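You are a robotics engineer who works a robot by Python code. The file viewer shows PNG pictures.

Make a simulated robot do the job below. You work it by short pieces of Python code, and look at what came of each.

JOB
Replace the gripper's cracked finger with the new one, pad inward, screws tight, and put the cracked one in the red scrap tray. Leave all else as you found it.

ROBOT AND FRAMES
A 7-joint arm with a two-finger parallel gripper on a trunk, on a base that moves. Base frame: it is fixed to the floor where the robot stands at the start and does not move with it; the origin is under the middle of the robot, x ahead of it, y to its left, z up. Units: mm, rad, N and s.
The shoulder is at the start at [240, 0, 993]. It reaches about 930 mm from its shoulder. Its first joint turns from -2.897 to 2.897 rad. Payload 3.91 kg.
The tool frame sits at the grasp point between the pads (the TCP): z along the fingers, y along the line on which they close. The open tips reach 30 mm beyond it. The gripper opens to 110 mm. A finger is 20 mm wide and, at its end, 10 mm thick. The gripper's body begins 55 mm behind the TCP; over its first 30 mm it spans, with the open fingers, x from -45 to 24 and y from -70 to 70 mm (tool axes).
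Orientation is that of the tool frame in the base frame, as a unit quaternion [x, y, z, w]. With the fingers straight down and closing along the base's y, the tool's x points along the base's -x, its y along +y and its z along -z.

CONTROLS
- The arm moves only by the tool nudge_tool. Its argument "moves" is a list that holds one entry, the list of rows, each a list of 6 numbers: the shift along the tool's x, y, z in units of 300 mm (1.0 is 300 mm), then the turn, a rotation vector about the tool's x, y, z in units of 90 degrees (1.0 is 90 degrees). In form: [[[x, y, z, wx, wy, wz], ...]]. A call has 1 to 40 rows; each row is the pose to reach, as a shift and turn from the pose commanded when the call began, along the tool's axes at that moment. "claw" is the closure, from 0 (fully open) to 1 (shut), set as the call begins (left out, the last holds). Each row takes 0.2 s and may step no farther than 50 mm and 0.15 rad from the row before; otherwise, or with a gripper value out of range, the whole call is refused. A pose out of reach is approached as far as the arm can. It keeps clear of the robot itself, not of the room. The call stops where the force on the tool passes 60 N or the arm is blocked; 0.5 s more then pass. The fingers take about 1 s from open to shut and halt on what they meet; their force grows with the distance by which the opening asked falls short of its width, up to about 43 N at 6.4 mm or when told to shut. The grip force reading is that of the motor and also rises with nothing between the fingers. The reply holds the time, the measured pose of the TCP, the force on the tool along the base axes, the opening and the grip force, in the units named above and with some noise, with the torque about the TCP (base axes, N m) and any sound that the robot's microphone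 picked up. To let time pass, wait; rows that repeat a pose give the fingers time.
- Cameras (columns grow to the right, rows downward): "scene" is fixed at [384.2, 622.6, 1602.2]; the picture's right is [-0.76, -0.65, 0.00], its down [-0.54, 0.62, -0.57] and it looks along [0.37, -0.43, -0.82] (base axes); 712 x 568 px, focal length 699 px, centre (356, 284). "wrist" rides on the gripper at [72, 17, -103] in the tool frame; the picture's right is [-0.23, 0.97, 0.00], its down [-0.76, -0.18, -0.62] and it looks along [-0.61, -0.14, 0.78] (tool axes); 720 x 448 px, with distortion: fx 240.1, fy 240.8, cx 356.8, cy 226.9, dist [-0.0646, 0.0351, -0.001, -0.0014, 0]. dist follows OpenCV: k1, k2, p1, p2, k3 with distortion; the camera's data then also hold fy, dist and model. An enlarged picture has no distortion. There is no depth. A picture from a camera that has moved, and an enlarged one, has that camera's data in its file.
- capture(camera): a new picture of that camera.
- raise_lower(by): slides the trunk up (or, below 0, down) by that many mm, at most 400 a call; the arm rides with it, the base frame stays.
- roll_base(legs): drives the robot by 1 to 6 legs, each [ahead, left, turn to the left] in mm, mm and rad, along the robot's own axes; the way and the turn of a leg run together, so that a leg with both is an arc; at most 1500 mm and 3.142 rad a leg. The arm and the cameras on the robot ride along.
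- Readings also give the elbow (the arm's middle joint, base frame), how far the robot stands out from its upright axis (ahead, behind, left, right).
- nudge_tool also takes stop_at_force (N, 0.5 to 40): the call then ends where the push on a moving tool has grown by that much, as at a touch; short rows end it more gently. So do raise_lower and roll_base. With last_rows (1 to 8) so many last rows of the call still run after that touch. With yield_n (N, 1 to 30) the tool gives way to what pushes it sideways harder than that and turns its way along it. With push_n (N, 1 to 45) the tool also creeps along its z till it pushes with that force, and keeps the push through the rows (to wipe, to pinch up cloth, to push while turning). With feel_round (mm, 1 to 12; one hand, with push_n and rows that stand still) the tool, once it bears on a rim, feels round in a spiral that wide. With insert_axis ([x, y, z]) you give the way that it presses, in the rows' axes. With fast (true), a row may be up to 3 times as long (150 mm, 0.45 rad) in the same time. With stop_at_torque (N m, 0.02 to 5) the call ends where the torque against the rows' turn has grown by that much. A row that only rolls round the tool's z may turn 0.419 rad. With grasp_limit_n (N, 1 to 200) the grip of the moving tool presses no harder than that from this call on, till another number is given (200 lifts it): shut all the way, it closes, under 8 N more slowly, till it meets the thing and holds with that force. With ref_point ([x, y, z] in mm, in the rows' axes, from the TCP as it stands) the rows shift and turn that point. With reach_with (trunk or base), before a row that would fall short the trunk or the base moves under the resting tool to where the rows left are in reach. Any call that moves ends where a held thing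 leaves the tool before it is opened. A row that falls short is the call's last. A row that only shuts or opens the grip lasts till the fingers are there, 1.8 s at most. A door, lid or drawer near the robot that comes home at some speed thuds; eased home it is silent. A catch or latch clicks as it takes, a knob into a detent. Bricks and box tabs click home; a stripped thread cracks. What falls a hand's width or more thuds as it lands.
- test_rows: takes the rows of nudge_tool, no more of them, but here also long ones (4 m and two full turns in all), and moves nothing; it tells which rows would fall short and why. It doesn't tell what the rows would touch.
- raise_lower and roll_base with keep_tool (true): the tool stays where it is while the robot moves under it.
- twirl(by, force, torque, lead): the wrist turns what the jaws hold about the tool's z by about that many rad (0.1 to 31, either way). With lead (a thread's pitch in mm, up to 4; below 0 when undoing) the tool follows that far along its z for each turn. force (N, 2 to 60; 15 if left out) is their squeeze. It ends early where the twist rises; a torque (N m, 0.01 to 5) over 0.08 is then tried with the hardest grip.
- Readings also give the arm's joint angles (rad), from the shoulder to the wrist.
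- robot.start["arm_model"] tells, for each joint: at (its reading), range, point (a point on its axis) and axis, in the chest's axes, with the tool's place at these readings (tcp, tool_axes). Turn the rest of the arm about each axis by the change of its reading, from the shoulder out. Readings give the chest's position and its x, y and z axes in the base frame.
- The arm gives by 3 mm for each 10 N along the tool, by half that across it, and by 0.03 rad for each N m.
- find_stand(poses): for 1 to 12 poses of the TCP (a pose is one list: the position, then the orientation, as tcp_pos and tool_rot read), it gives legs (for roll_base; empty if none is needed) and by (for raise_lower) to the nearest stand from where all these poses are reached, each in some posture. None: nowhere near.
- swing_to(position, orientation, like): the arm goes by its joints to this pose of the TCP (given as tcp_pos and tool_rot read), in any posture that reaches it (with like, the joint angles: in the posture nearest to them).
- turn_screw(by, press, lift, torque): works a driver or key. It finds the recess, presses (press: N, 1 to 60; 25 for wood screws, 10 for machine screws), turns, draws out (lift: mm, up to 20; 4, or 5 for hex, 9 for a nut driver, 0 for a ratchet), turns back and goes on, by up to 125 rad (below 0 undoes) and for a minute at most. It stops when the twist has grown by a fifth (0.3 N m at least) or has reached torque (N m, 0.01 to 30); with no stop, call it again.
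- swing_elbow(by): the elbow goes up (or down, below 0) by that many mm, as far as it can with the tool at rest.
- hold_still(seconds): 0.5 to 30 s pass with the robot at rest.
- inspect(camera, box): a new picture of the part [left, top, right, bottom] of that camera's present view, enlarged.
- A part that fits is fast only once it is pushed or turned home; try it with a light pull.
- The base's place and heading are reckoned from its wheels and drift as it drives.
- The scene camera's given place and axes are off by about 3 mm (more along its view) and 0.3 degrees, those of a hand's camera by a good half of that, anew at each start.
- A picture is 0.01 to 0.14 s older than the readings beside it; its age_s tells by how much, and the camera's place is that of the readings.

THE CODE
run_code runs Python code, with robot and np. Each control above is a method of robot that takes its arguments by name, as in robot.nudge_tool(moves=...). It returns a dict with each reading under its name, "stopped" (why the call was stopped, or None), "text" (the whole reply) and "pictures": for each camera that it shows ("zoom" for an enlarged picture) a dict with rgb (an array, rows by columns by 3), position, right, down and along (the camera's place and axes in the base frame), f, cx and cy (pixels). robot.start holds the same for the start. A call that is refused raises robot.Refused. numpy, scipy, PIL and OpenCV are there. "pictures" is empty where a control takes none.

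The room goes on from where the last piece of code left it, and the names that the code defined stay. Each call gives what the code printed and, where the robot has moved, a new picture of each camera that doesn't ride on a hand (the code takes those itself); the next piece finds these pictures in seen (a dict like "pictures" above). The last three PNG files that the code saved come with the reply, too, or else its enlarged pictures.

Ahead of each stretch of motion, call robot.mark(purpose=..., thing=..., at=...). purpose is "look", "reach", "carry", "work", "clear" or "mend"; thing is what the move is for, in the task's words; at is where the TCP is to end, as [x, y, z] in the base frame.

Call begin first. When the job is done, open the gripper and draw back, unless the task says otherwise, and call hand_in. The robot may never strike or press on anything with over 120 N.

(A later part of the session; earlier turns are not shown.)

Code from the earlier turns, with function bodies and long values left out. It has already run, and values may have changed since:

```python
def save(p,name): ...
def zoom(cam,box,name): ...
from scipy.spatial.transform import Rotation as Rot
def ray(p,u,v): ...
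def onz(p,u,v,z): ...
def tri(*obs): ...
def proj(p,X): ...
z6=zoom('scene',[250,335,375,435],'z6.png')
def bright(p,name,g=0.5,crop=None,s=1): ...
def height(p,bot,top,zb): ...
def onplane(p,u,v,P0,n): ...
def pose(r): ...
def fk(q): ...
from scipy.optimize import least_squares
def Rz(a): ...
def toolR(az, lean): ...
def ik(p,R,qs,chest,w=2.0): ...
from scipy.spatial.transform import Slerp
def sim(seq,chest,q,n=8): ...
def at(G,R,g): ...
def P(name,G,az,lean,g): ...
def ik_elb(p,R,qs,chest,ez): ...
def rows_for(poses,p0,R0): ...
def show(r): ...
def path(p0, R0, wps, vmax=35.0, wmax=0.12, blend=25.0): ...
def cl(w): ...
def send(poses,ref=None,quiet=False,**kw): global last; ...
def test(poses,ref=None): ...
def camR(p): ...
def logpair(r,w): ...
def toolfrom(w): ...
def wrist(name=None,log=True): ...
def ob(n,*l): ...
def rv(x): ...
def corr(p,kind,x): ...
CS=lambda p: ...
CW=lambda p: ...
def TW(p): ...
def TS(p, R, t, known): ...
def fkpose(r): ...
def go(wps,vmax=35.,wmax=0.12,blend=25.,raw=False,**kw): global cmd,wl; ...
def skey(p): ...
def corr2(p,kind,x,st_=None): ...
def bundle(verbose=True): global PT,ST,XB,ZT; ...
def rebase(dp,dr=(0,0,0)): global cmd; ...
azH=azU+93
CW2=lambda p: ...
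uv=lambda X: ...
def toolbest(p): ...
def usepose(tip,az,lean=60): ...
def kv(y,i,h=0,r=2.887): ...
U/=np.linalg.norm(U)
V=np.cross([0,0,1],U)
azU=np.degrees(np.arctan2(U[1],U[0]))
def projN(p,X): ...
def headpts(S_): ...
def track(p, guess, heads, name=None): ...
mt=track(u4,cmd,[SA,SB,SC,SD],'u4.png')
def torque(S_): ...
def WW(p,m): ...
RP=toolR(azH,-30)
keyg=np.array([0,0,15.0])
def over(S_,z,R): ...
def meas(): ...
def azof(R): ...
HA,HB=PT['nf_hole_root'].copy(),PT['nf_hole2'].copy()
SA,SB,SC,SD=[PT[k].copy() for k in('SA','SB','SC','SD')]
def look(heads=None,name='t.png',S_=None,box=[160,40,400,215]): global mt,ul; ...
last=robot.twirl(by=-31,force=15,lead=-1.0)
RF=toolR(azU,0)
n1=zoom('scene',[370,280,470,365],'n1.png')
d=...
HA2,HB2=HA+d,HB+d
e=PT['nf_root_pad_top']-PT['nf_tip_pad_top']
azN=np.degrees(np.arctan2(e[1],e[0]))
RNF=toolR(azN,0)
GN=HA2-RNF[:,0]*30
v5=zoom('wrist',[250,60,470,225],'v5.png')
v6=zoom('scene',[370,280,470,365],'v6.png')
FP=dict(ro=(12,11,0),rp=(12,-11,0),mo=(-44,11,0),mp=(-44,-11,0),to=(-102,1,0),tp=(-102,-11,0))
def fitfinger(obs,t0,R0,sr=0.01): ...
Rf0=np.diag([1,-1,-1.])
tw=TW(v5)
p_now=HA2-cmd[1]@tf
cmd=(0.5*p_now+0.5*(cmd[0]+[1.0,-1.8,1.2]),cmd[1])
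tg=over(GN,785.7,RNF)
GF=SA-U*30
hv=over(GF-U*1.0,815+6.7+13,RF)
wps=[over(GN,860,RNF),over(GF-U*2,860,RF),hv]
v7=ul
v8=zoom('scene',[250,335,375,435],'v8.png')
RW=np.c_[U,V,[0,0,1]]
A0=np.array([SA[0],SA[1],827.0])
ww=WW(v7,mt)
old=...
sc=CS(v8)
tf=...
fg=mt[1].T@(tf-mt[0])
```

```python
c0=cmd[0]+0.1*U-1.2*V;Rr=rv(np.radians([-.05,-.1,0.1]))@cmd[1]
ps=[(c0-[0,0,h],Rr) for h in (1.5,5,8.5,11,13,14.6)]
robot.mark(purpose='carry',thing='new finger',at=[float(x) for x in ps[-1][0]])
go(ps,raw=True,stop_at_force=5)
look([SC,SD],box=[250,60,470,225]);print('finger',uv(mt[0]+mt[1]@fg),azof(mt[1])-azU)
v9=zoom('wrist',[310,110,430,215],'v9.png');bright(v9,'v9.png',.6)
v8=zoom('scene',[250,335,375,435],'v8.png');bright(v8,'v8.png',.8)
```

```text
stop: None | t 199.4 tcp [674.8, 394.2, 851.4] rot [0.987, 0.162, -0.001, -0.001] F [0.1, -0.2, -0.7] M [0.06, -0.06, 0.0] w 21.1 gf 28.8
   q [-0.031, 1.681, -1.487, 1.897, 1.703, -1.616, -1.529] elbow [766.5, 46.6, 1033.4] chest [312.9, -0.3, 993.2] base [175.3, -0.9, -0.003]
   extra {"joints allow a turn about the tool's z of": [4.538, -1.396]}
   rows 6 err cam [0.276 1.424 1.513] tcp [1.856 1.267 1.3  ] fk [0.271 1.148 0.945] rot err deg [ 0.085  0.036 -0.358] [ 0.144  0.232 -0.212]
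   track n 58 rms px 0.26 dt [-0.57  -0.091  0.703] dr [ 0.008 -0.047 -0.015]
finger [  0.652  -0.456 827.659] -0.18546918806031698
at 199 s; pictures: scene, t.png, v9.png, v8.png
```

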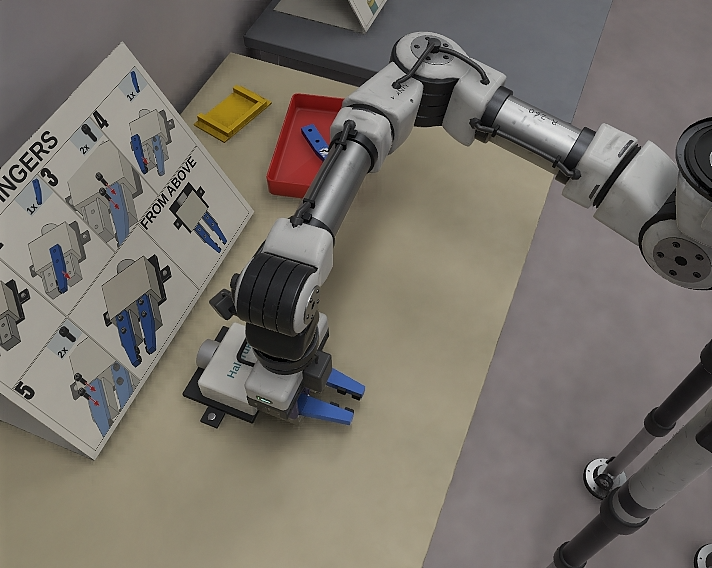

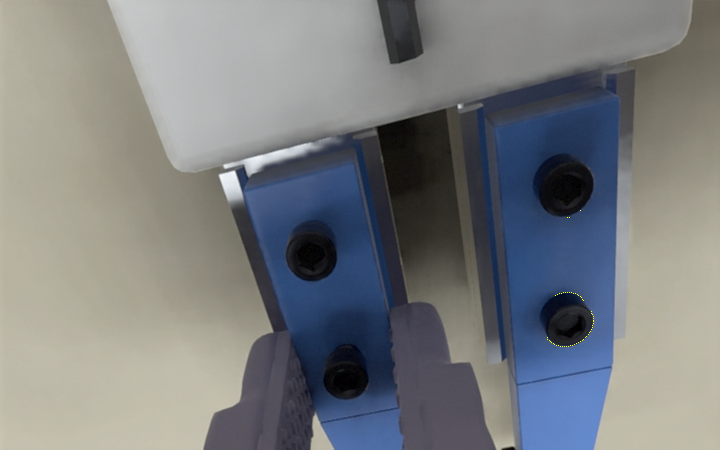

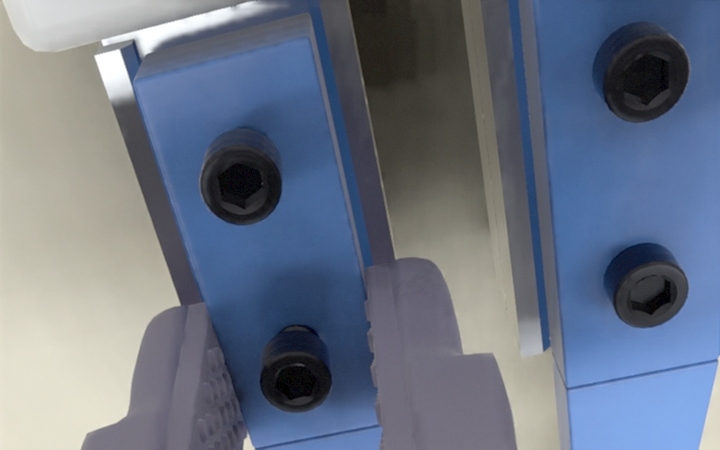

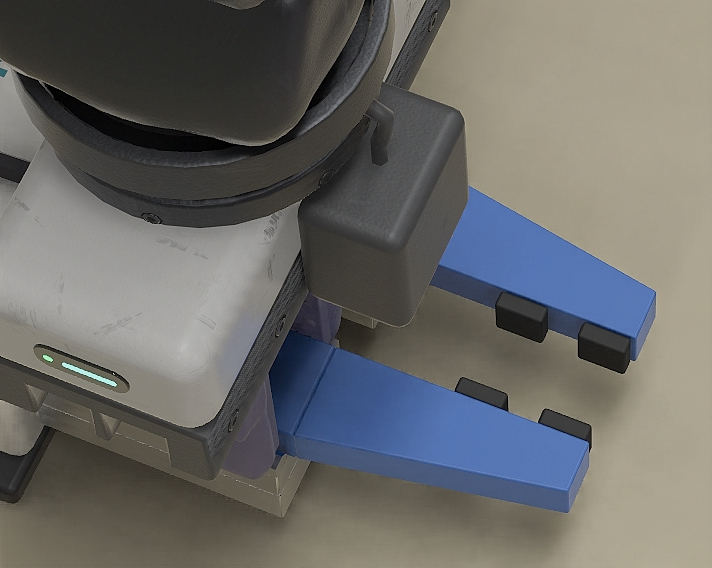

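```python
tg=(cmd[0]-0.2*U+0.2*V-[0,0,1.3],rv(np.radians([0,0,0.15]))@cmd[1])
go([tg],raw=True)
robot.mark(purpose='clear',thing='new finger',at=[float(x) for x in tg[0]])
go([tg],raw=True,claw=cl(28))
look([SC,SD],box=[250,60,470,225]);print('finger if held',uv(mt[0]+mt[1]@fg),azof(mt[1])-azU)
v9=zoom('wrist',[310,110,430,215],'v9.png');bright(v9,'v9.png',.6)
v8=zoom('scene',[250,335,375,435],'v8.png');bright(v8,'v8.png',.8)
```

```text
stop: None | t 199.7 tcp [674.8, 394.2, 851.3] rot [0.986, 0.165, 0.0, -0.001] F [0.6, -0.2, 5.0] M [0.01, 0.07, -0.02] w 21.1 gf 28.6
   q [-0.031, 1.679, -1.485, 1.897, 1.702, -1.614, -1.538] elbow [767.4, 46.9, 1034.1] chest [312.8, -0.4, 993.3] base [175.3, -0.9, -0.003]
   extra {"joints allow a turn about the tool's z of": [4.712, -1.396]}
   rows 1 err cam [0.027 0.479 2.751] tcp [2.109 1.142 2.5  ] fk [0.118 1.723 2.679] rot err deg [ 0.141  0.071 -0.025] [ 0.163  0.119 -0.004]
stop: None | t 200.9 tcp [674.9, 394.2, 851.3] rot [0.986, 0.165, 0.0, 0.0] F [0.1, -0.1, -0.5] M [-0.03, 0.01, 0.01] w 28.4 gf 0.1
   q [-0.031, 1.679, -1.485, 1.897, 1.702, -1.616, -1.538] elbow [767.4, 46.9, 1034.1] chest [313.0, -0.3, 993.2] base [175.3, -0.9, -0.003]
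   extra {'mean force': [0.31, -0.06, -0.07], "joints allow a turn about the tool's z of": [4.712, -1.396]}
   rows 1 err cam [0.024 0.61  2.666] tcp [2.209 1.142 2.5  ] fk [0.422 1.412 2.391] rot err deg [0.067 0.076 0.003] [ 0.05   0.1   -0.005]
   track n 57 rms px 0.30 dt [0.007 0.643 1.276] dr [ 0.008 -0.04  -0.028]
finger if held [  1.139  -0.002 828.123] 0.2493543197842243
at 201 s; pictures: scene, t.png, v9.png, v8.png
```

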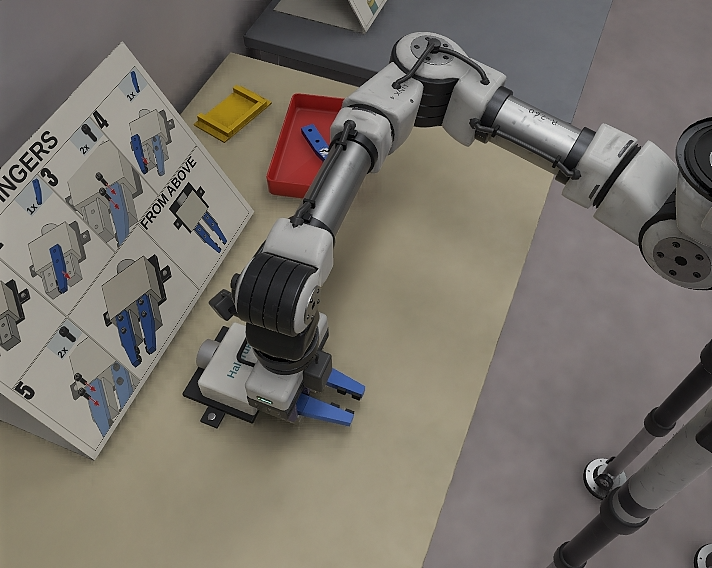

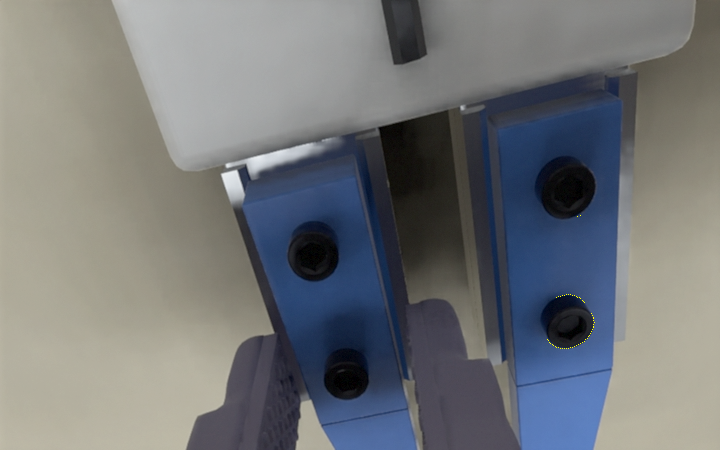

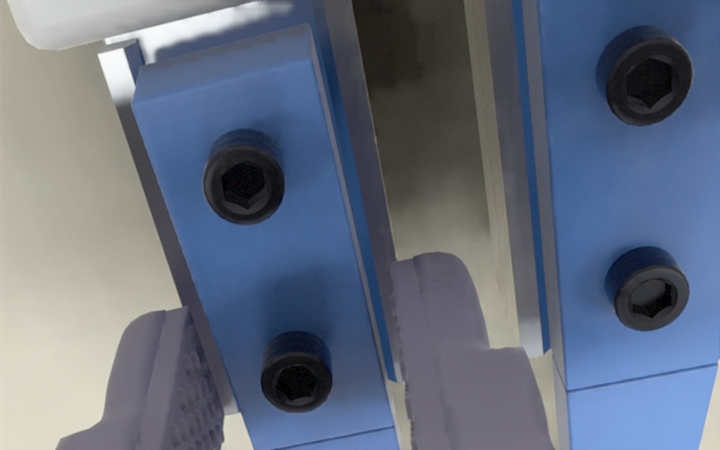

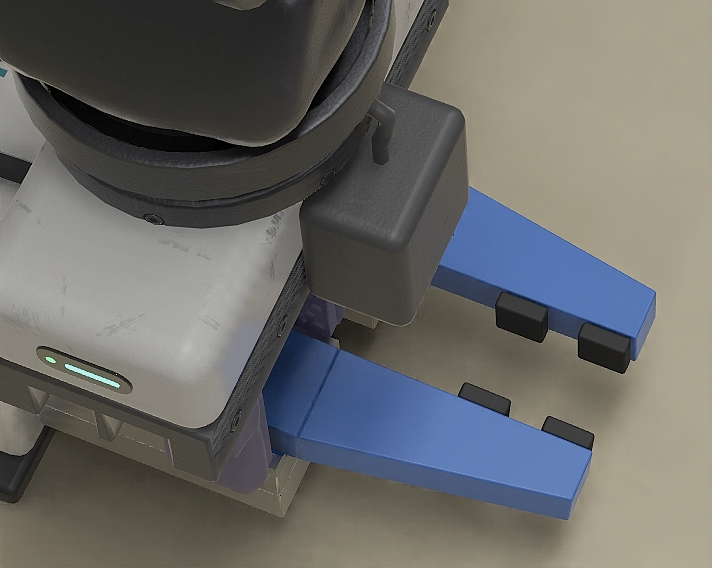

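```python
def pnp(obs,g,sr=0.003):
    def f(y):
        m=(y[:3],rv(y[3:])@g[1])
        return np.r_[np.concatenate([proj(WW(p,m),X)-q for p,X,q in obs])/1.2,y[3:]/sr,(y[:3]-g[0])/1.5]
    s=least_squares(f,np.r_[g[0],0,0,0]);print('   pnp res',np.round(s.fun[:-6],1),s.x[:3]-g[0],np.degrees(s.x[3:]));return s.x[:3],rv(s.x[3:])@g[1]
m=pnp([(v9,SC,(650,83)),(v9,SD,(652,298)),(v9,PT['of_mid_in'],(567,390)),(ul,PT['of_root_out'],(621,99))],mt)
print('tips',uv(m[0]+m[1]@[0,0,30]))
w9=WW(v9,m);sc=CS(v8)
for z in (835,836,837): print(z,uv(onz(w9,243.5,185,z)),uv(onz(w9,296.5,381,z)))
tf,Rf=fitfinger([(w9,'ro',(131,103)),(w9,'rp',(312,58)),(w9,'mp',(395,428)),(sc,'mp',(339,349)),(sc,'mo',(298,437)),(sc,'tp',(592,452)),(sc,'to',(571,498))],A0,RW,.1);print(uv(tf),uv(tf+Rf@[0,0,-12]))
```

```text
pnp res [-1.3 -0.2 -0.6 -0.   1.4 -0.2  1.2  0.5] [-0.968 -0.779 -1.28 ] [-0.039  0.001  0.061]
tips [-30.69   -0.369 821.379]
835 [ -0.542   0.168 835.   ] [-28.786   0.173 835.   ]
836 [ -0.173   0.024 836.   ] [-28.178   0.029 836.   ]
837 [  0.197  -0.12  837.   ] [-27.57   -0.115 837.   ]
   fit res [-1.7  0.1  1.  -1.3 -0.5  0.1  0.7 -1.5 -1.  -0.4  1.8 -1.   1.5  2.6] rot deg [ 2.403 -3.965  0.367]
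[ -1.011  -0.028 831.088] [ -0.065   0.184 819.127]
at 201 s; pictures: none, as the robot has not moved
```

```python
cmd=(m[0]-[0,0,0.5],cmd[1])
ps=path(*cmd,[over(GF,835,RF),over(SA,835,RF)],vmax=12,blend=3)
robot.mark(purpose='reach',thing='rear screw',at=[float(x) for x in over(SA,832,RF)[0]])
go(ps,raw=True)
look([SC,SD],box=[290,110,490,235]);print('tips',uv(mt[0]+mt[1]@[0,0,30]))
bright(ul,'t.png',.6)
v8=zoom('scene',[250,335,375,435],'v8.png');bright(v8,'v8.png',.8)
```

```text
stop: None | t 202.4 tcp [702.9, 405.8, 863.6] rot [0.987, 0.161, -0.001, 0.001] F [0.5, -1.1, 0.0] M [-0.02, -0.01, -0.02] w 28.4 gf 0.0
   q [-0.045, 1.682, -1.468, 1.796, 1.703, -1.648, -1.613] elbow [770.3, 53.9, 1036.9] chest [313.0, -0.3, 993.2] base [175.3, -0.9, -0.003]
   extra {"joints allow a turn about the tool's z of": [4.712, -1.396]}
   rows 6 err cam [ 0.106  0.512 -2.737] tcp [ 1.082  1.796 -1.4  ] fk [ 0.482  0.858 -1.824] rot err deg [ 0.049  0.054 -0.129] [-0.132  0.094 -0.226]
   track n 114 rms px 0.39 dt [-0.57  -0.222  1.281] dr [ 0.056 -0.551  0.047]
tips [  0.608   0.79  834.214]
at 202 s; pictures: scene, t.png, v8.png
```

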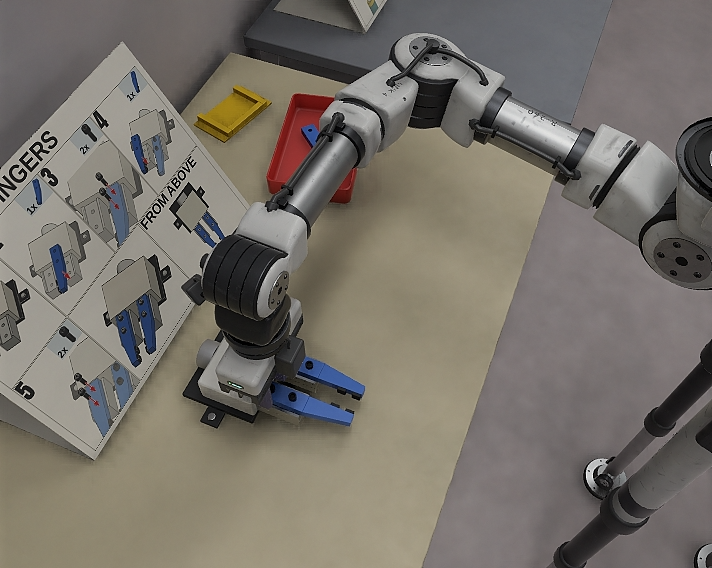

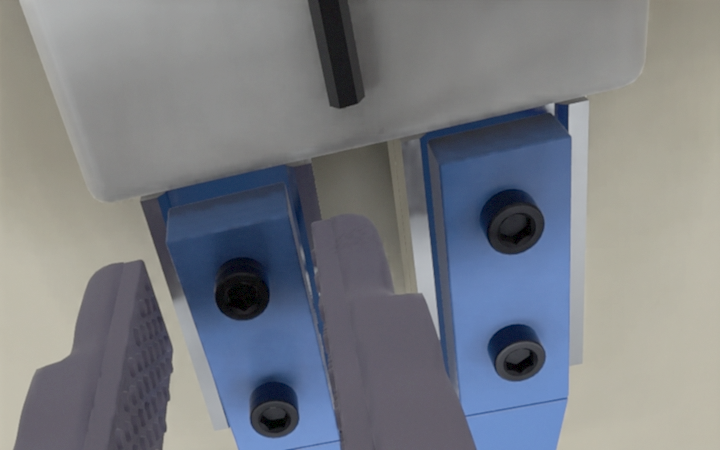

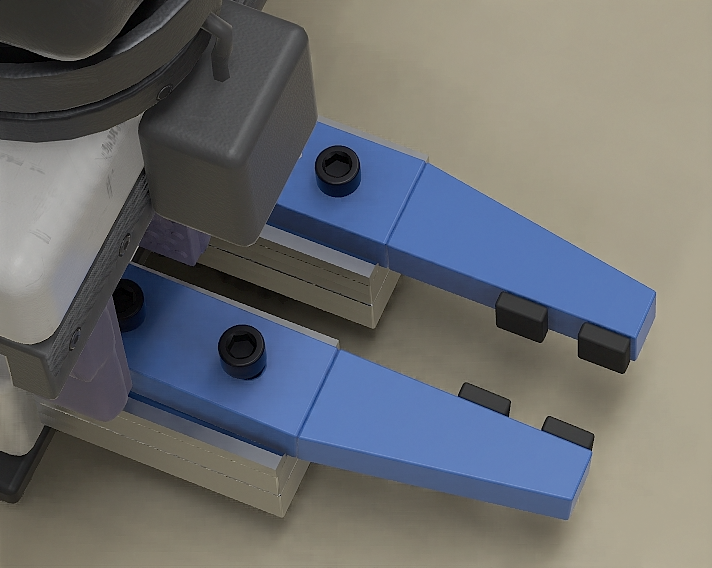

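```python
m=pnp([(ul,SC,(515,228)),(ul,SD,(520,359)),(ul,PT['of_mid_in'],(465,416)),(ul,PT['of_root_out'],(572,137))],mt)
print('tips',uv(m[0]+m[1]@[0,0,30]))
w9=WW(ul,m);sc=CS(v8)
X,e=tri((w9,275,418),(sc,241,345));print('B',uv(X),e)
X,e=tri((w9,242,295),(sc,121.5,299));print('A',uv(X),e)
tf,Rf=fitfinger([(w9,'ro',(167,242)),(w9,'rp',(290,217)),(sc,'mp',(339,349)),(sc,'mo',(298,437)),(sc,'tp',(592,452)),(sc,'to',(571,498))],A0,RW,.05);print(uv(tf),uv(tf+Rf@[0,0,-12]))
```

```text
pnp res [ 0.6  0.8  0.2  0.7 -0.8 -1.1 -0.  -0.6] [-0.125 -0.04   0.266] [ 0.01  -0.055 -0.062]
tips [  0.507   0.789 834.48 ]
B [-27.761   0.086 837.132] [0.14352082002959782, 0.14352082002972824]
A [  0.195  -0.038 836.654] [0.35934386645547794, 0.35934386645540656]
   fit res [-0.1  0.8  0.2 -1.   0.7 -0.5 -2.7  0.4  1.8 -1.7  0.4  2. ] rot deg [ 1.275 -1.205 -0.534]
[ -1.344   0.444 831.053] [ -1.019   0.614 819.058]
at 202 s; pictures: none, as the robot has not moved
```

```python
cmd=(cmd[0]+0.4*U+0.7*V+[0,0,-0.7],cmd[1])
robot.mark(purpose='work',thing='rear screw',at=[float(x) for x in over(SA,828,RF)[0]])
go([over(SA,832.6,RF)]*5+[over(SA,832.0,RF)],raw=True,claw=1.0,grasp_limit_n=15)
assert 7.5<last['gripper_width']<10.5
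v9=zoom('wrist',[290,110,490,235],'v9.png');bright(v9,'v9.png',.6)
last=robot.twirl(by=18.8,force=15,lead=1.0);show(last)
u5=zoom('wrist',[270,110,470,235],'u5.png');bright(u5,'u5.png',.6)
v8=zoom('scene',[250,335,375,435],'v8.png');bright(v8,'v8.png',.8)
```

```text
stop: None | t 204.1 tcp [700.3, 404.2, 862.7] rot [0.987, 0.161, 0.0, 0.002] F [-0.3, -1.3, 0.3] M [-0.05, -0.01, -0.01] w 9.5 gf 5.8
   q [-0.044, 1.679, -1.47, 1.803, 1.7, -1.644, -1.609] elbow [767.2, 47.8, 1036.8] chest [313.0, -0.4, 993.2] base [175.3, -0.9, -0.003]
   extra {"joints allow a turn about the tool's z of": [4.712, -1.396]}
   rows 6 err cam [-0.387  0.18  -0.283] tcp [-1.518  0.196  0.7  ] fk [-1.325  0.47  -0.791] rot err deg [ 0.    -0.064 -0.172] [-0.226 -0.037 -0.226]
stop: None | t 242.5 tcp [703.4, 404.4, 858.8] rot [-0.175, 0.984, 0.004, 0.005] F [-0.5, -0.7, -0.1] M [0.0, 0.06, -0.02] w 15.7 gf 0.1
   q [-0.131, 1.309, -1.166, 1.812, 1.381, -2.011, 1.491] elbow [754.1, 79.7, 912.6] chest [313.0, -0.3, 993.2] base [175.3, -0.9, -0.003]
   extra {'mean force': [-0.05, -0.58, 0.23], 'fingers rolled': 18.797, 'strokes': 7}
at 243 s; pictures: scene, v9.png, u5.png, v8.png
```

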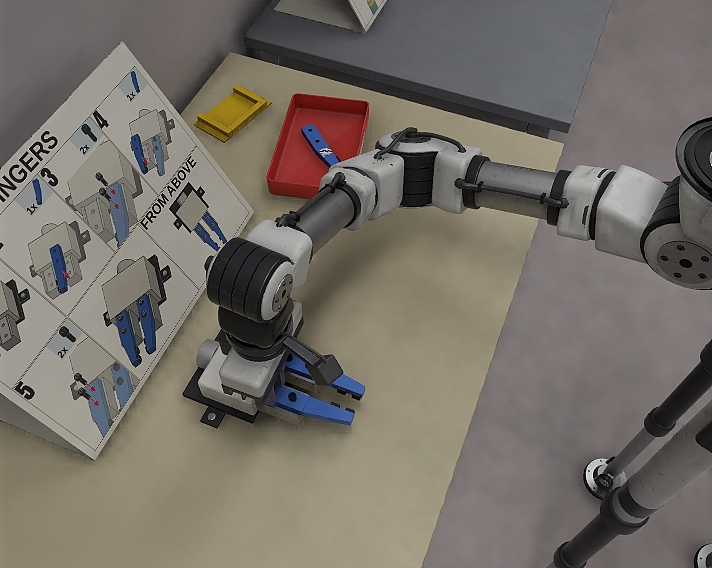

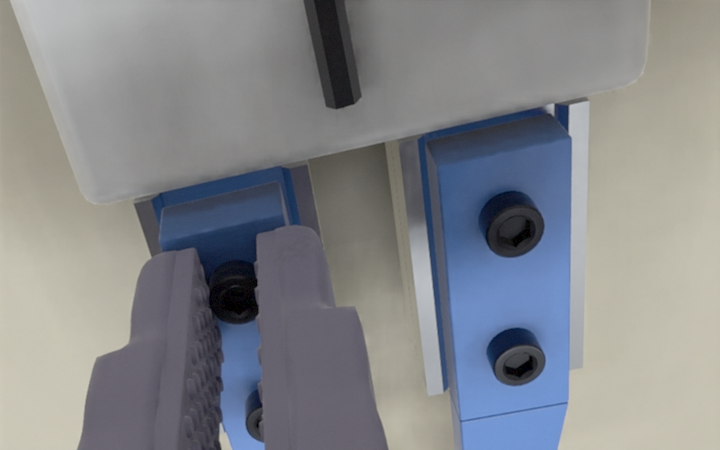

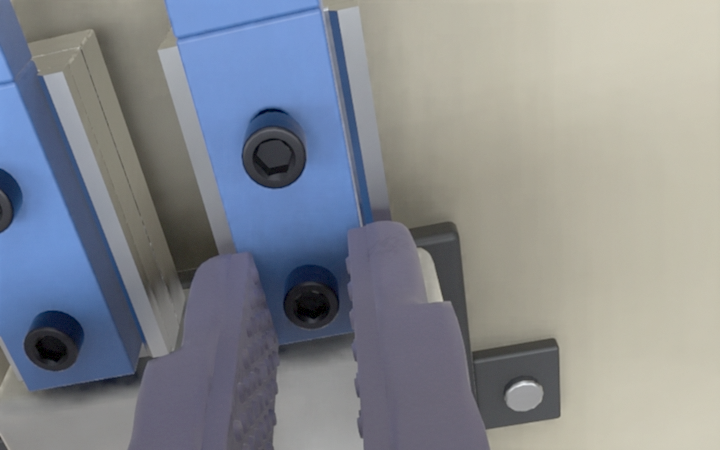

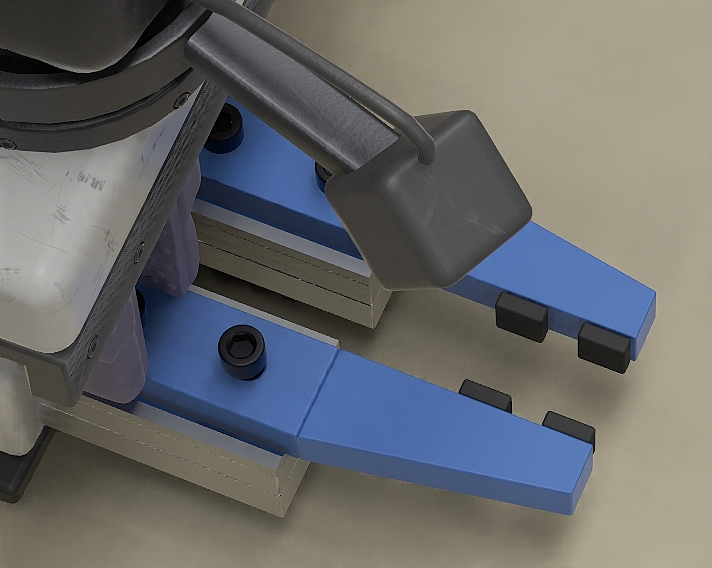

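```python
Bt=SA-27.76*U+0.09*V;Bt[2]=837.1
g=meas()
m=pnp([(u5,SC,(50,349)),(u5,Bt,(274,157)),(u5,PT['of_root_out'],(29,390)),(u5,PT['of_mid_in'],(15,82))],g)
print('tips',uv(m[0]+m[1]@[0,0,30]),m[1][:,2])
def onaxis(p,q,S_):
    o,d=ray(p,*q);t=((S_-o)[:2]@d[:2])/(d[:2]@d[:2]);return o+t*d
w9=WW(u5,m);sc=CS(v8);print('A',uv(onaxis(w9,(311,305),SA)))
tf,Rf=fitfinger([(w9,'mp',(176,39)),(w9,'mo',(321,8)),(sc,'mp',(339,349)),(sc,'mo',(298,437)),(sc,'tp',(593,448)),(sc,'to',(571,493))],A0,RW,.05);print(uv(tf),uv(tf+Rf@[0,0,-12]))
print('root edge',[uv(onz(w9,315,339,z)) for z in (827,828,829)])
```

```text
pnp res [ 1.5 -1.   0.4  1.7  0.3 -0.  -1.9 -0.9] [-0.608 -0.135  0.643] [0.024 0.146 0.009]
tips [ -0.181   0.163 828.946] [ 0.005  0.009 -1.   ]
A [ -0.003  -0.013 834.195]
   fit res [ 0.1 -0.2 -0.4 -0.1  0.3  0.3 -2.1 -0.5  0.5 -1.8  0.8  1.9] rot deg [2.973 0.507 0.062]
[ -0.664  -0.244 827.378] [ -0.564   0.38  815.395]
root edge [array([ 11.729,  -1.605, 827.   ]), array([ 11.076,  -1.484, 828.   ]), array([ 10.423,  -1.364, 829.   ])]
at 243 s; pictures: none, as the robot has not moved
```

```python
robot.mark(purpose='work',thing='rear screw',at=[float(x) for x in over(SA,827.8,RF)[0]])
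last=robot.twirl(by=10,force=15,lead=1.0);show(last)
u5=zoom('wrist',[230,60,510,235],'u5.png');bright(u5,'u5.png',.6)
v8=zoom('scene',[250,335,375,435],'v8.png');bright(v8,'v8.png',.8)
```

```text
stop: it turns too hard, or the strokes slip, at about 0.19 N m | t 274.1 tcp [703.5, 404.5, 858.8] rot [0.81, -0.586, -0.003, -0.007] F [-0.8, -0.6, -0.7] M [0.03, -0.01, 0.02] w 16.2 gf 0.1
   q [-0.126, 1.312, -1.168, 1.813, 1.388, -2.0, -0.047] elbow [761.1, 78.9, 912.4] chest [313.0, -0.3, 993.2] base [175.3, -0.9, -0.003]
   extra {'mean force': [0.17, 0.35, -0.36], 'fingers rolled': 6.475, 'strokes': 6}
at 274 s; pictures: scene, u5.png, v8.png
```

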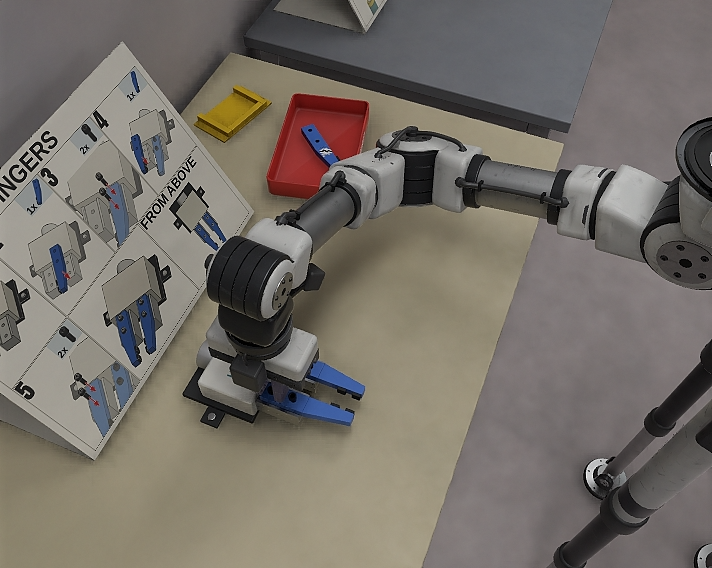

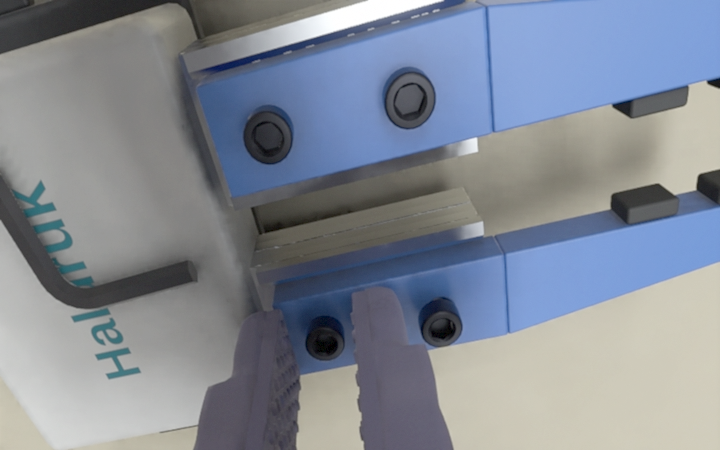

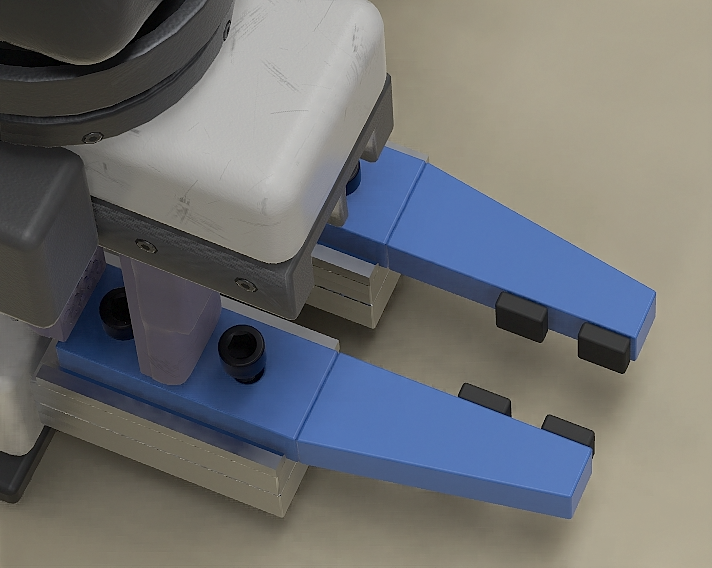

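```python
look([SC,SD],box=[230,60,510,235],name=None);print('tips',uv(mt[0]+mt[1]@[0,0,30]),'A',uv(onaxis(WW(u5,mt),(325,343),SA)))
g=meas();RB=toolR(azof(g[1]),0)
cmd=((mt[0]+g[0])/2,Slerp([0,1],Rot.from_matrix([g[1],RB]))(0.6).as_matrix())
robot.mark(purpose='reach',thing='front screw',at=[float(x) for x in over(SB,832.3,RB)[0]])
go([over(SA,843,RB),over(SB,843,RB),over(SB,838.5,RB)],vmax=12,blend=3,claw=cl(20))
look([SC,SD],box=[230,60,510,235]);print('tips',uv(mt[0]+mt[1]@[0,0,30]),mt[1][:,2])
```

```text
track n 140 rms px 0.49 dt [-0.873 -0.8    0.724] dr [-0.099 -0.007  0.086]
tips [ -0.042  -0.159 828.81 ] A [ -0.015   0.004 832.354]
stop: None | t 275.8 tcp [675.6, 394.3, 867.2] rot [0.81, -0.587, -0.003, -0.003] F [0.3, 0.8, -0.3] M [0.04, -0.02, -0.02] w 20.3 gf 0.0
   q [-0.072, 1.484, -1.292, 1.887, 1.571, -1.855, 0.056] elbow [767.9, 58.7, 968.6] chest [312.4, -0.8, 991.0] base [175.3, -0.9, -0.003]
   extra {"joints allow a turn about the tool's z of": [2.967, -2.967]}
   rows 6 err cam [-1.097  0.158 -1.312] tcp [ 0.264 -0.689 -1.3  ] fk [-1.123 -0.598 -0.473] rot err deg [ 0.458 -0.058 -0.025] [ 0.48   0.077 -0.118]
   track n 91 rms px 0.46 dt [ 0.237 -1.006  2.217] dr [-0.053  0.058  0.002]
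tips [-28.522  -0.954 839.411] [-0.     0.008 -1.   ]
at 276 s; pictures: scene, t.png
```

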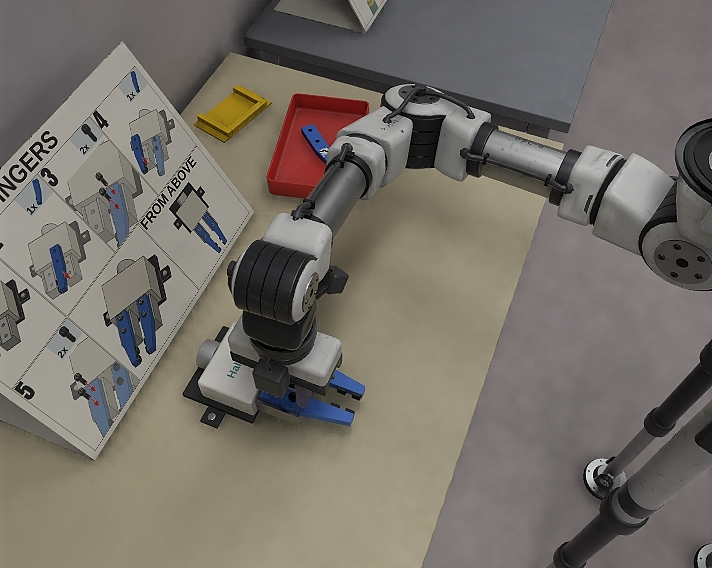

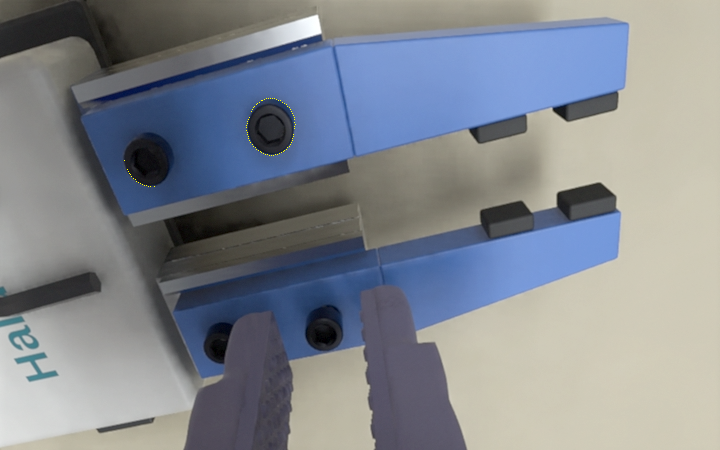

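```python
g=meas()
m=pnp([(ul,SC,(146,162)),(ul,SD,(271,129)),(ul,PT['of_root_out'],(81,116)),(ul,PT['of_mid_in'],(353,158)),(ul,Bt,(323,334))],g)
print('tips',uv(m[0]+m[1]@[0,0,30]),uv(g[0]+g[1]@[0,0,30]))
cmd=(cmd[0]+0.8*(m[0]-cmd[0]),Slerp([0,1],Rot.from_matrix([g[1],RB]))(0.4).as_matrix())
go([over(SB,z,RB) for z in (836.5,833.5,832.6)],raw=True)
u5=zoom('wrist',[230,60,510,235],'u5.png');bright(u5,'u5.png',.6)
v8=zoom('scene',[255,370,315,418],'v8.png');bright(v8,'v8.png',.7)
print(proj(WW(u5,cmd),Bt),proj(WW(u5,cmd),SD),proj(WW(u5,cmd),SC))
```

```text
pnp res [ 0.4  0.5 -0.8  0.7 -0.2  0.4  0.7 -2.4 -0.3  0.7] [ 0.791 -0.648  1.258] [-0.023 -0.034  0.145]
tips [-28.559  -0.66  838.73 ] [-29.112   0.225 837.473]
stop: None | t 276.9 tcp [675.9, 395.5, 862.4] rot [0.81, -0.586, 0.001, -0.001] F [0.3, 0.3, -0.3] M [0.02, -0.02, 0.0] w 20.3 gf 0.0
   q [-0.058, 1.552, -1.363, 1.883, 1.613, -1.773, 0.054] elbow [769.9, 51.6, 993.1] chest [313.4, 0.3, 991.7] base [175.3, -0.9, -0.003]
   extra {"joints allow a turn about the tool's z of": [2.967, -2.967]}
   rows 3 err cam [0.646 0.576 0.171] tcp [ 0.564  0.511 -0.2  ] fk [ 0.352  2.349 -1.167] rot err deg [ 0.084 -0.327  0.084] [ 0.026 -0.16  -0.025]
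[324.288 344.812] [269.631 132.911] [141.181 167.144]
at 277 s; pictures: scene, u5.png, v8.png
```

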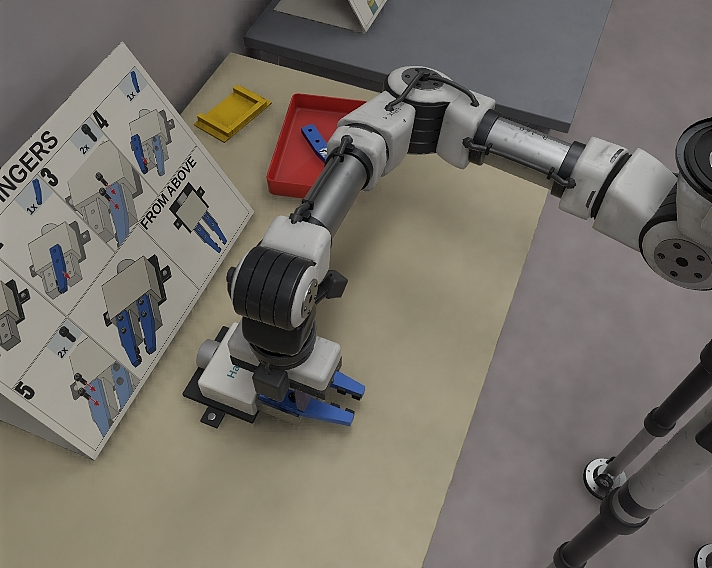

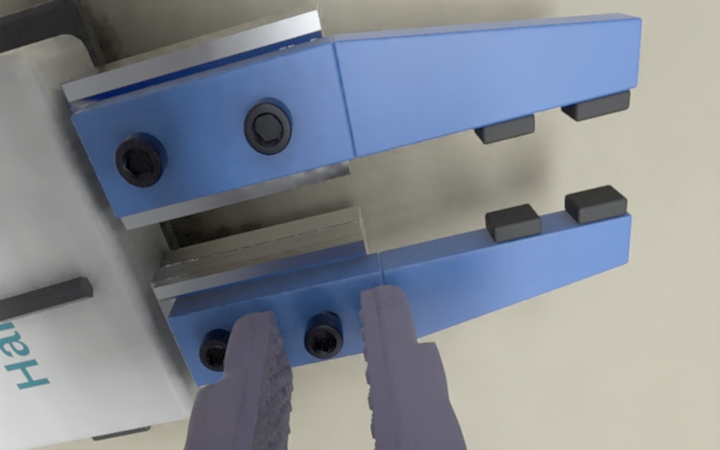

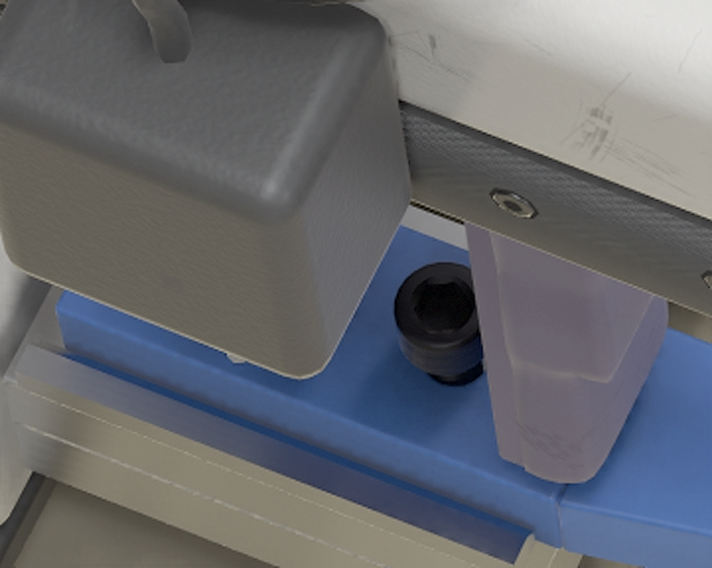

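```python
cmd=(cmd[0]+0.55*V-0.2*U,cmd[1])
robot.mark(purpose='work',thing='front screw',at=[float(x) for x in over(SB,828.2,RB)[0]])
go([over(SB,832.7,RB)]*4+[over(SB,832.3,RB)],raw=True,claw=1.0,grasp_limit_n=15)
assert 7.5<last['gripper_width']<11
last=robot.twirl(by=30,force=15,lead=1.0);show(last)
u5=zoom('wrist',[230,60,510,235],'u5.png');bright(u5,'u5.png',.6)
v8=zoom('scene',[255,370,315,418],'v8.png');bright(v8,'v8.png',.7)
```

```text
stop: None | t 279.4 tcp [676.0, 395.0, 860.6] rot [0.811, -0.585, 0.001, -0.001] F [0.7, 0.7, 1.1] M [0.0, -0.02, 0.02] w 8.7 gf 25.7
   q [-0.044, 1.616, -1.41, 1.885, 1.66, -1.709, 0.049] elbow [771.0, 50.2, 1015.2] chest [312.5, -0.9, 991.8] base [175.3, -0.9, -0.003]
   extra {"joints allow a turn about the tool's z of": [2.967, -2.967]}
   rows 5 err cam [-0.312  0.487 -1.851] tcp [ 0.664  0.011 -1.7  ] fk [-0.297  0.235 -0.58 ] rot err deg [ 0.143 -0.32   0.042] [ 0.026 -0.16   0.135]
stop: None | t 336.1 tcp [675.7, 395.9, 858.2] rot [0.359, 0.933, -0.002, 0.001] F [0.9, -0.3, -0.4] M [0.04, 0.0, 0.0] w 15.7 gf 0.0
   q [-0.126, 1.323, -1.185, 1.88, 1.438, -2.011, 2.665] elbow [756.9, 77.1, 914.9] chest [313.5, 0.3, 990.8] base [175.3, -0.9, -0.003]
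   extra {'mean force': [-0.47, 0.28, 0.09], 'fingers rolled': 22.515, 'strokes': 11}
at 336 s; pictures: scene, u5.png, v8.png
```

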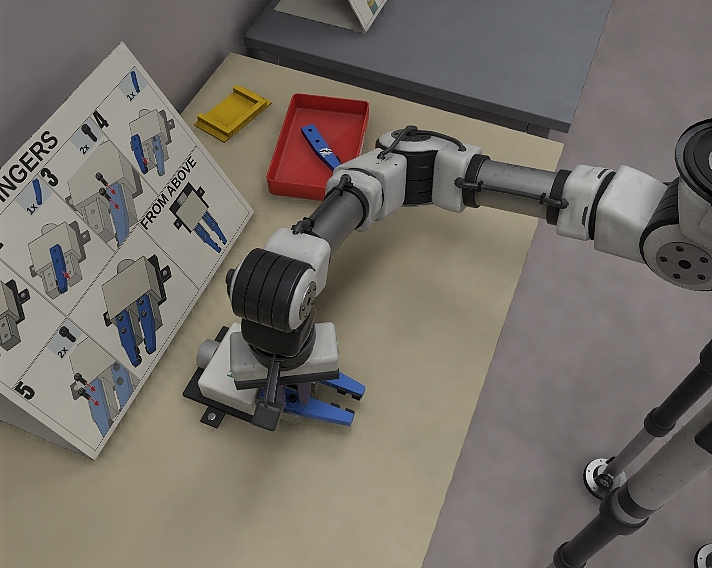

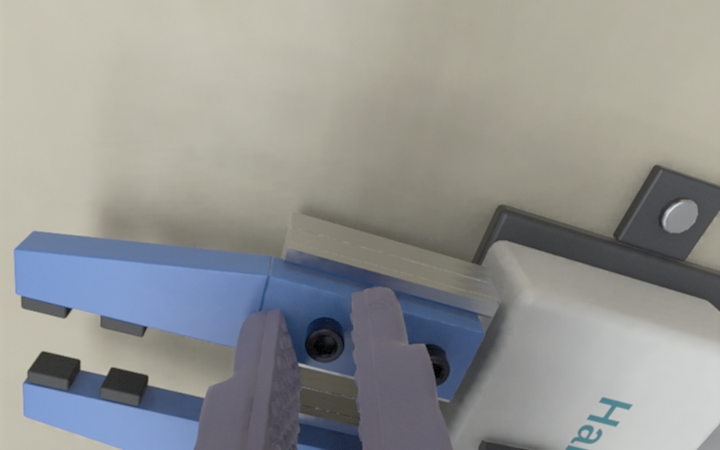

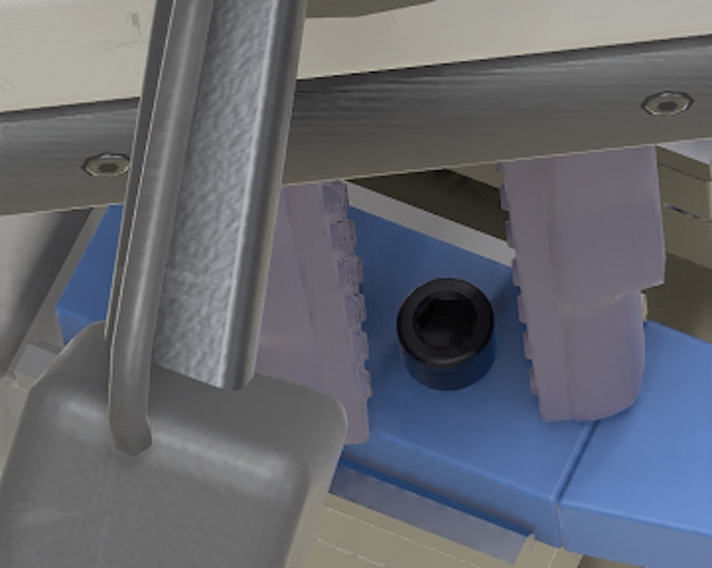

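```python
last=robot.twirl(by=6,force=15,lead=1.0);show(last)
u5=zoom('wrist',[230,60,510,235],'u5.png');bright(u5,'u5.png',.6)
v8=zoom('scene',[255,370,315,418],'v8.png');bright(v8,'v8.png',.7)
```

```text
stop: it turns too hard, or the strokes slip, at about 0.19 N m | t 360.4 tcp [675.6, 395.9, 858.1] rot [-0.606, 0.796, 0.0, 0.0] F [-0.3, 0.1, 0.9] M [-0.01, 0.01, -0.03] w 16.4 gf 0.1
   q [-0.131, 1.302, -1.168, 1.885, 1.417, -2.026, 0.627] elbow [755.6, 77.8, 911.1] chest [313.5, 0.3, 990.8] base [175.3, -0.9, -0.003]
   extra {'mean force': [0.16, -0.04, -0.07], 'fingers rolled': 1.92, 'strokes': 5}
at 360 s; pictures: scene, u5.png, v8.png
```

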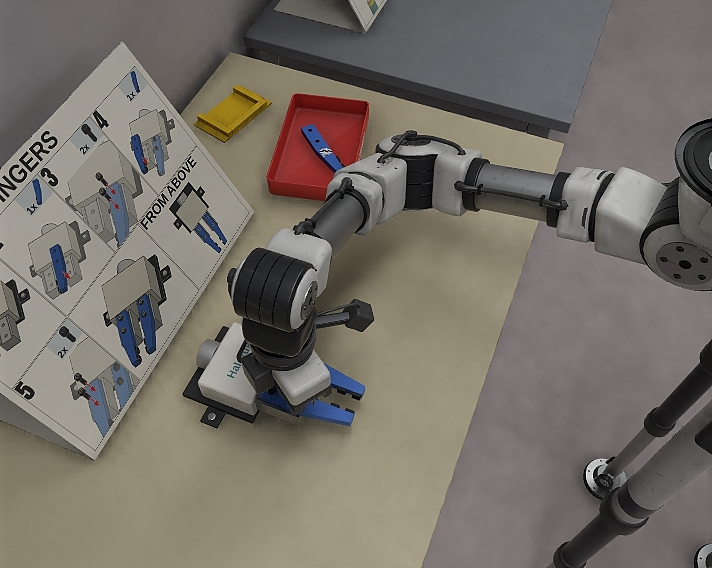

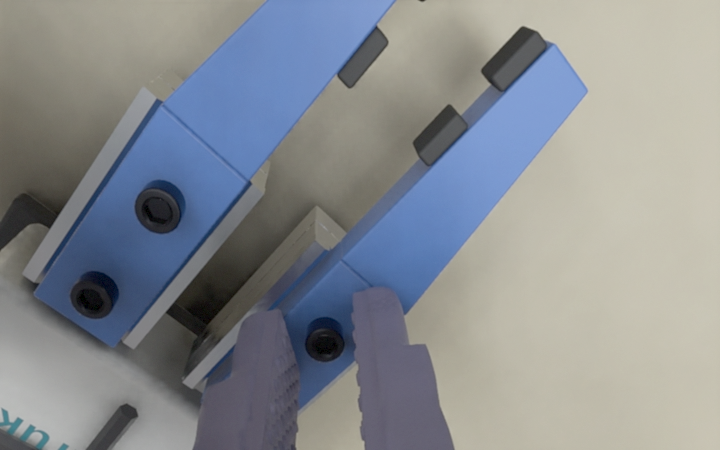

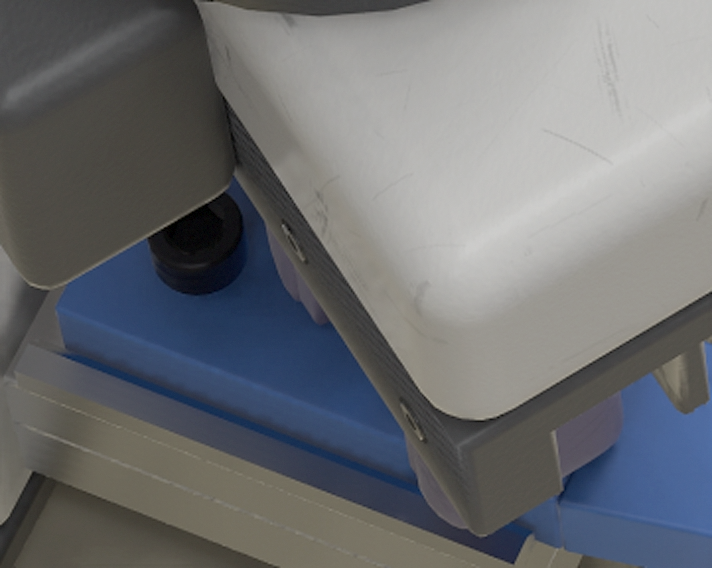

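```python
g=meas();cmd=(g[0]+[0,-0.5,0.3],toolR(azof(g[1]),0))
GH=SA+U*62.6+V*(-86.3);GH[2]=828.3
pre=(at(GH,RP,keyg+[0,0,22]),RP)
wps=[(cmd[0]+[0,0,24],cmd[1]),(at(GH+[0,0,8],toolR(azH+4,-26),keyg+[0,0,34]),toolR(azH+4,-26)),pre]
ps=path(*cmd,wps,wmax=.135,blend=14);print(np.round([uv(p+R@[0,0,30]) for p,R in ps]).tolist());test(ps,cmd)
robot.mark(purpose='reach',thing='hex key',at=[float(x) for x in at(GH,RP,keyg)])
go(ps,raw=True,claw=cl(20))
look(box=[130,0,430,190]);print('tips',uv(mt[0]+mt[1]@(keyg+[0,0,22])))
s2=zoom('scene',[260,378,305,412],'s2.png');bright(s2,'s2.png',.5)
a13=zoom('scene',[215,290,305,380],'a13.png')
```

```text
[[-28.0, 0.0, 839.0], [-26.0, -2.0, 852.0], [-20.0, -7.0, 852.0], [-15.0, -12.0, 852.0], [-9.0, -18.0, 852.0], [-4.0, -23.0, 852.0], [2.0, -28.0, 852.0], [7.0, -33.0, 852.0], [12.0, -38.0, 852.0], [17.0, -43.0, 852.0], [22.0, -47.0, 852.0], [27.0, -52.0, 852.0], [32.0, -56.0, 853.0], [38.0, -61.0, 853.0], [43.0, -65.0, 853.0], [48.0, -69.0, 853.0], [53.0, -73.0, 853.0], [59.0, -77.0, 853.0], [64.0, -81.0, 853.0], [69.0, -84.0, 853.0], [68.0, -86.0, 843.0], [66.0, -86.0, 834.0]]
every row is in reach
stop: None | t 365.3 tcp [806.3, 349.0, 860.7] rot [0.542, 0.799, -0.215, -0.144] F [0.9, -0.1, 0.3] M [-0.01, 0.02, 0.01] w 20.4 gf 0.1
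   q [-0.054, 1.784, -1.74, 1.248, 2.239, -1.808, 2.498] elbow [765.3, 50.2, 1060.7] chest [313.5, 0.3, 990.3] base [175.3, -0.9, -0.003]
   extra {"joints allow a turn about the tool's z of": [0.873, -5.585]}
   rows 22 err cam [ 0.542  0.393 -0.737] tcp [ 0.274 -0.263  0.357] fk [ 1.096  0.668 -0.403] rot err deg [-0.058  0.068 -0.027] [-0.16  -0.056  0.013]
   track n 312 rms px 0.26 dt [ 0.358 -0.116 -0.514] dr [ 0.182 -0.077  0.068]
tips [ 63.357 -86.591 827.568]
at 365 s; pictures: scene, t.png, s2.png, a13.png
```

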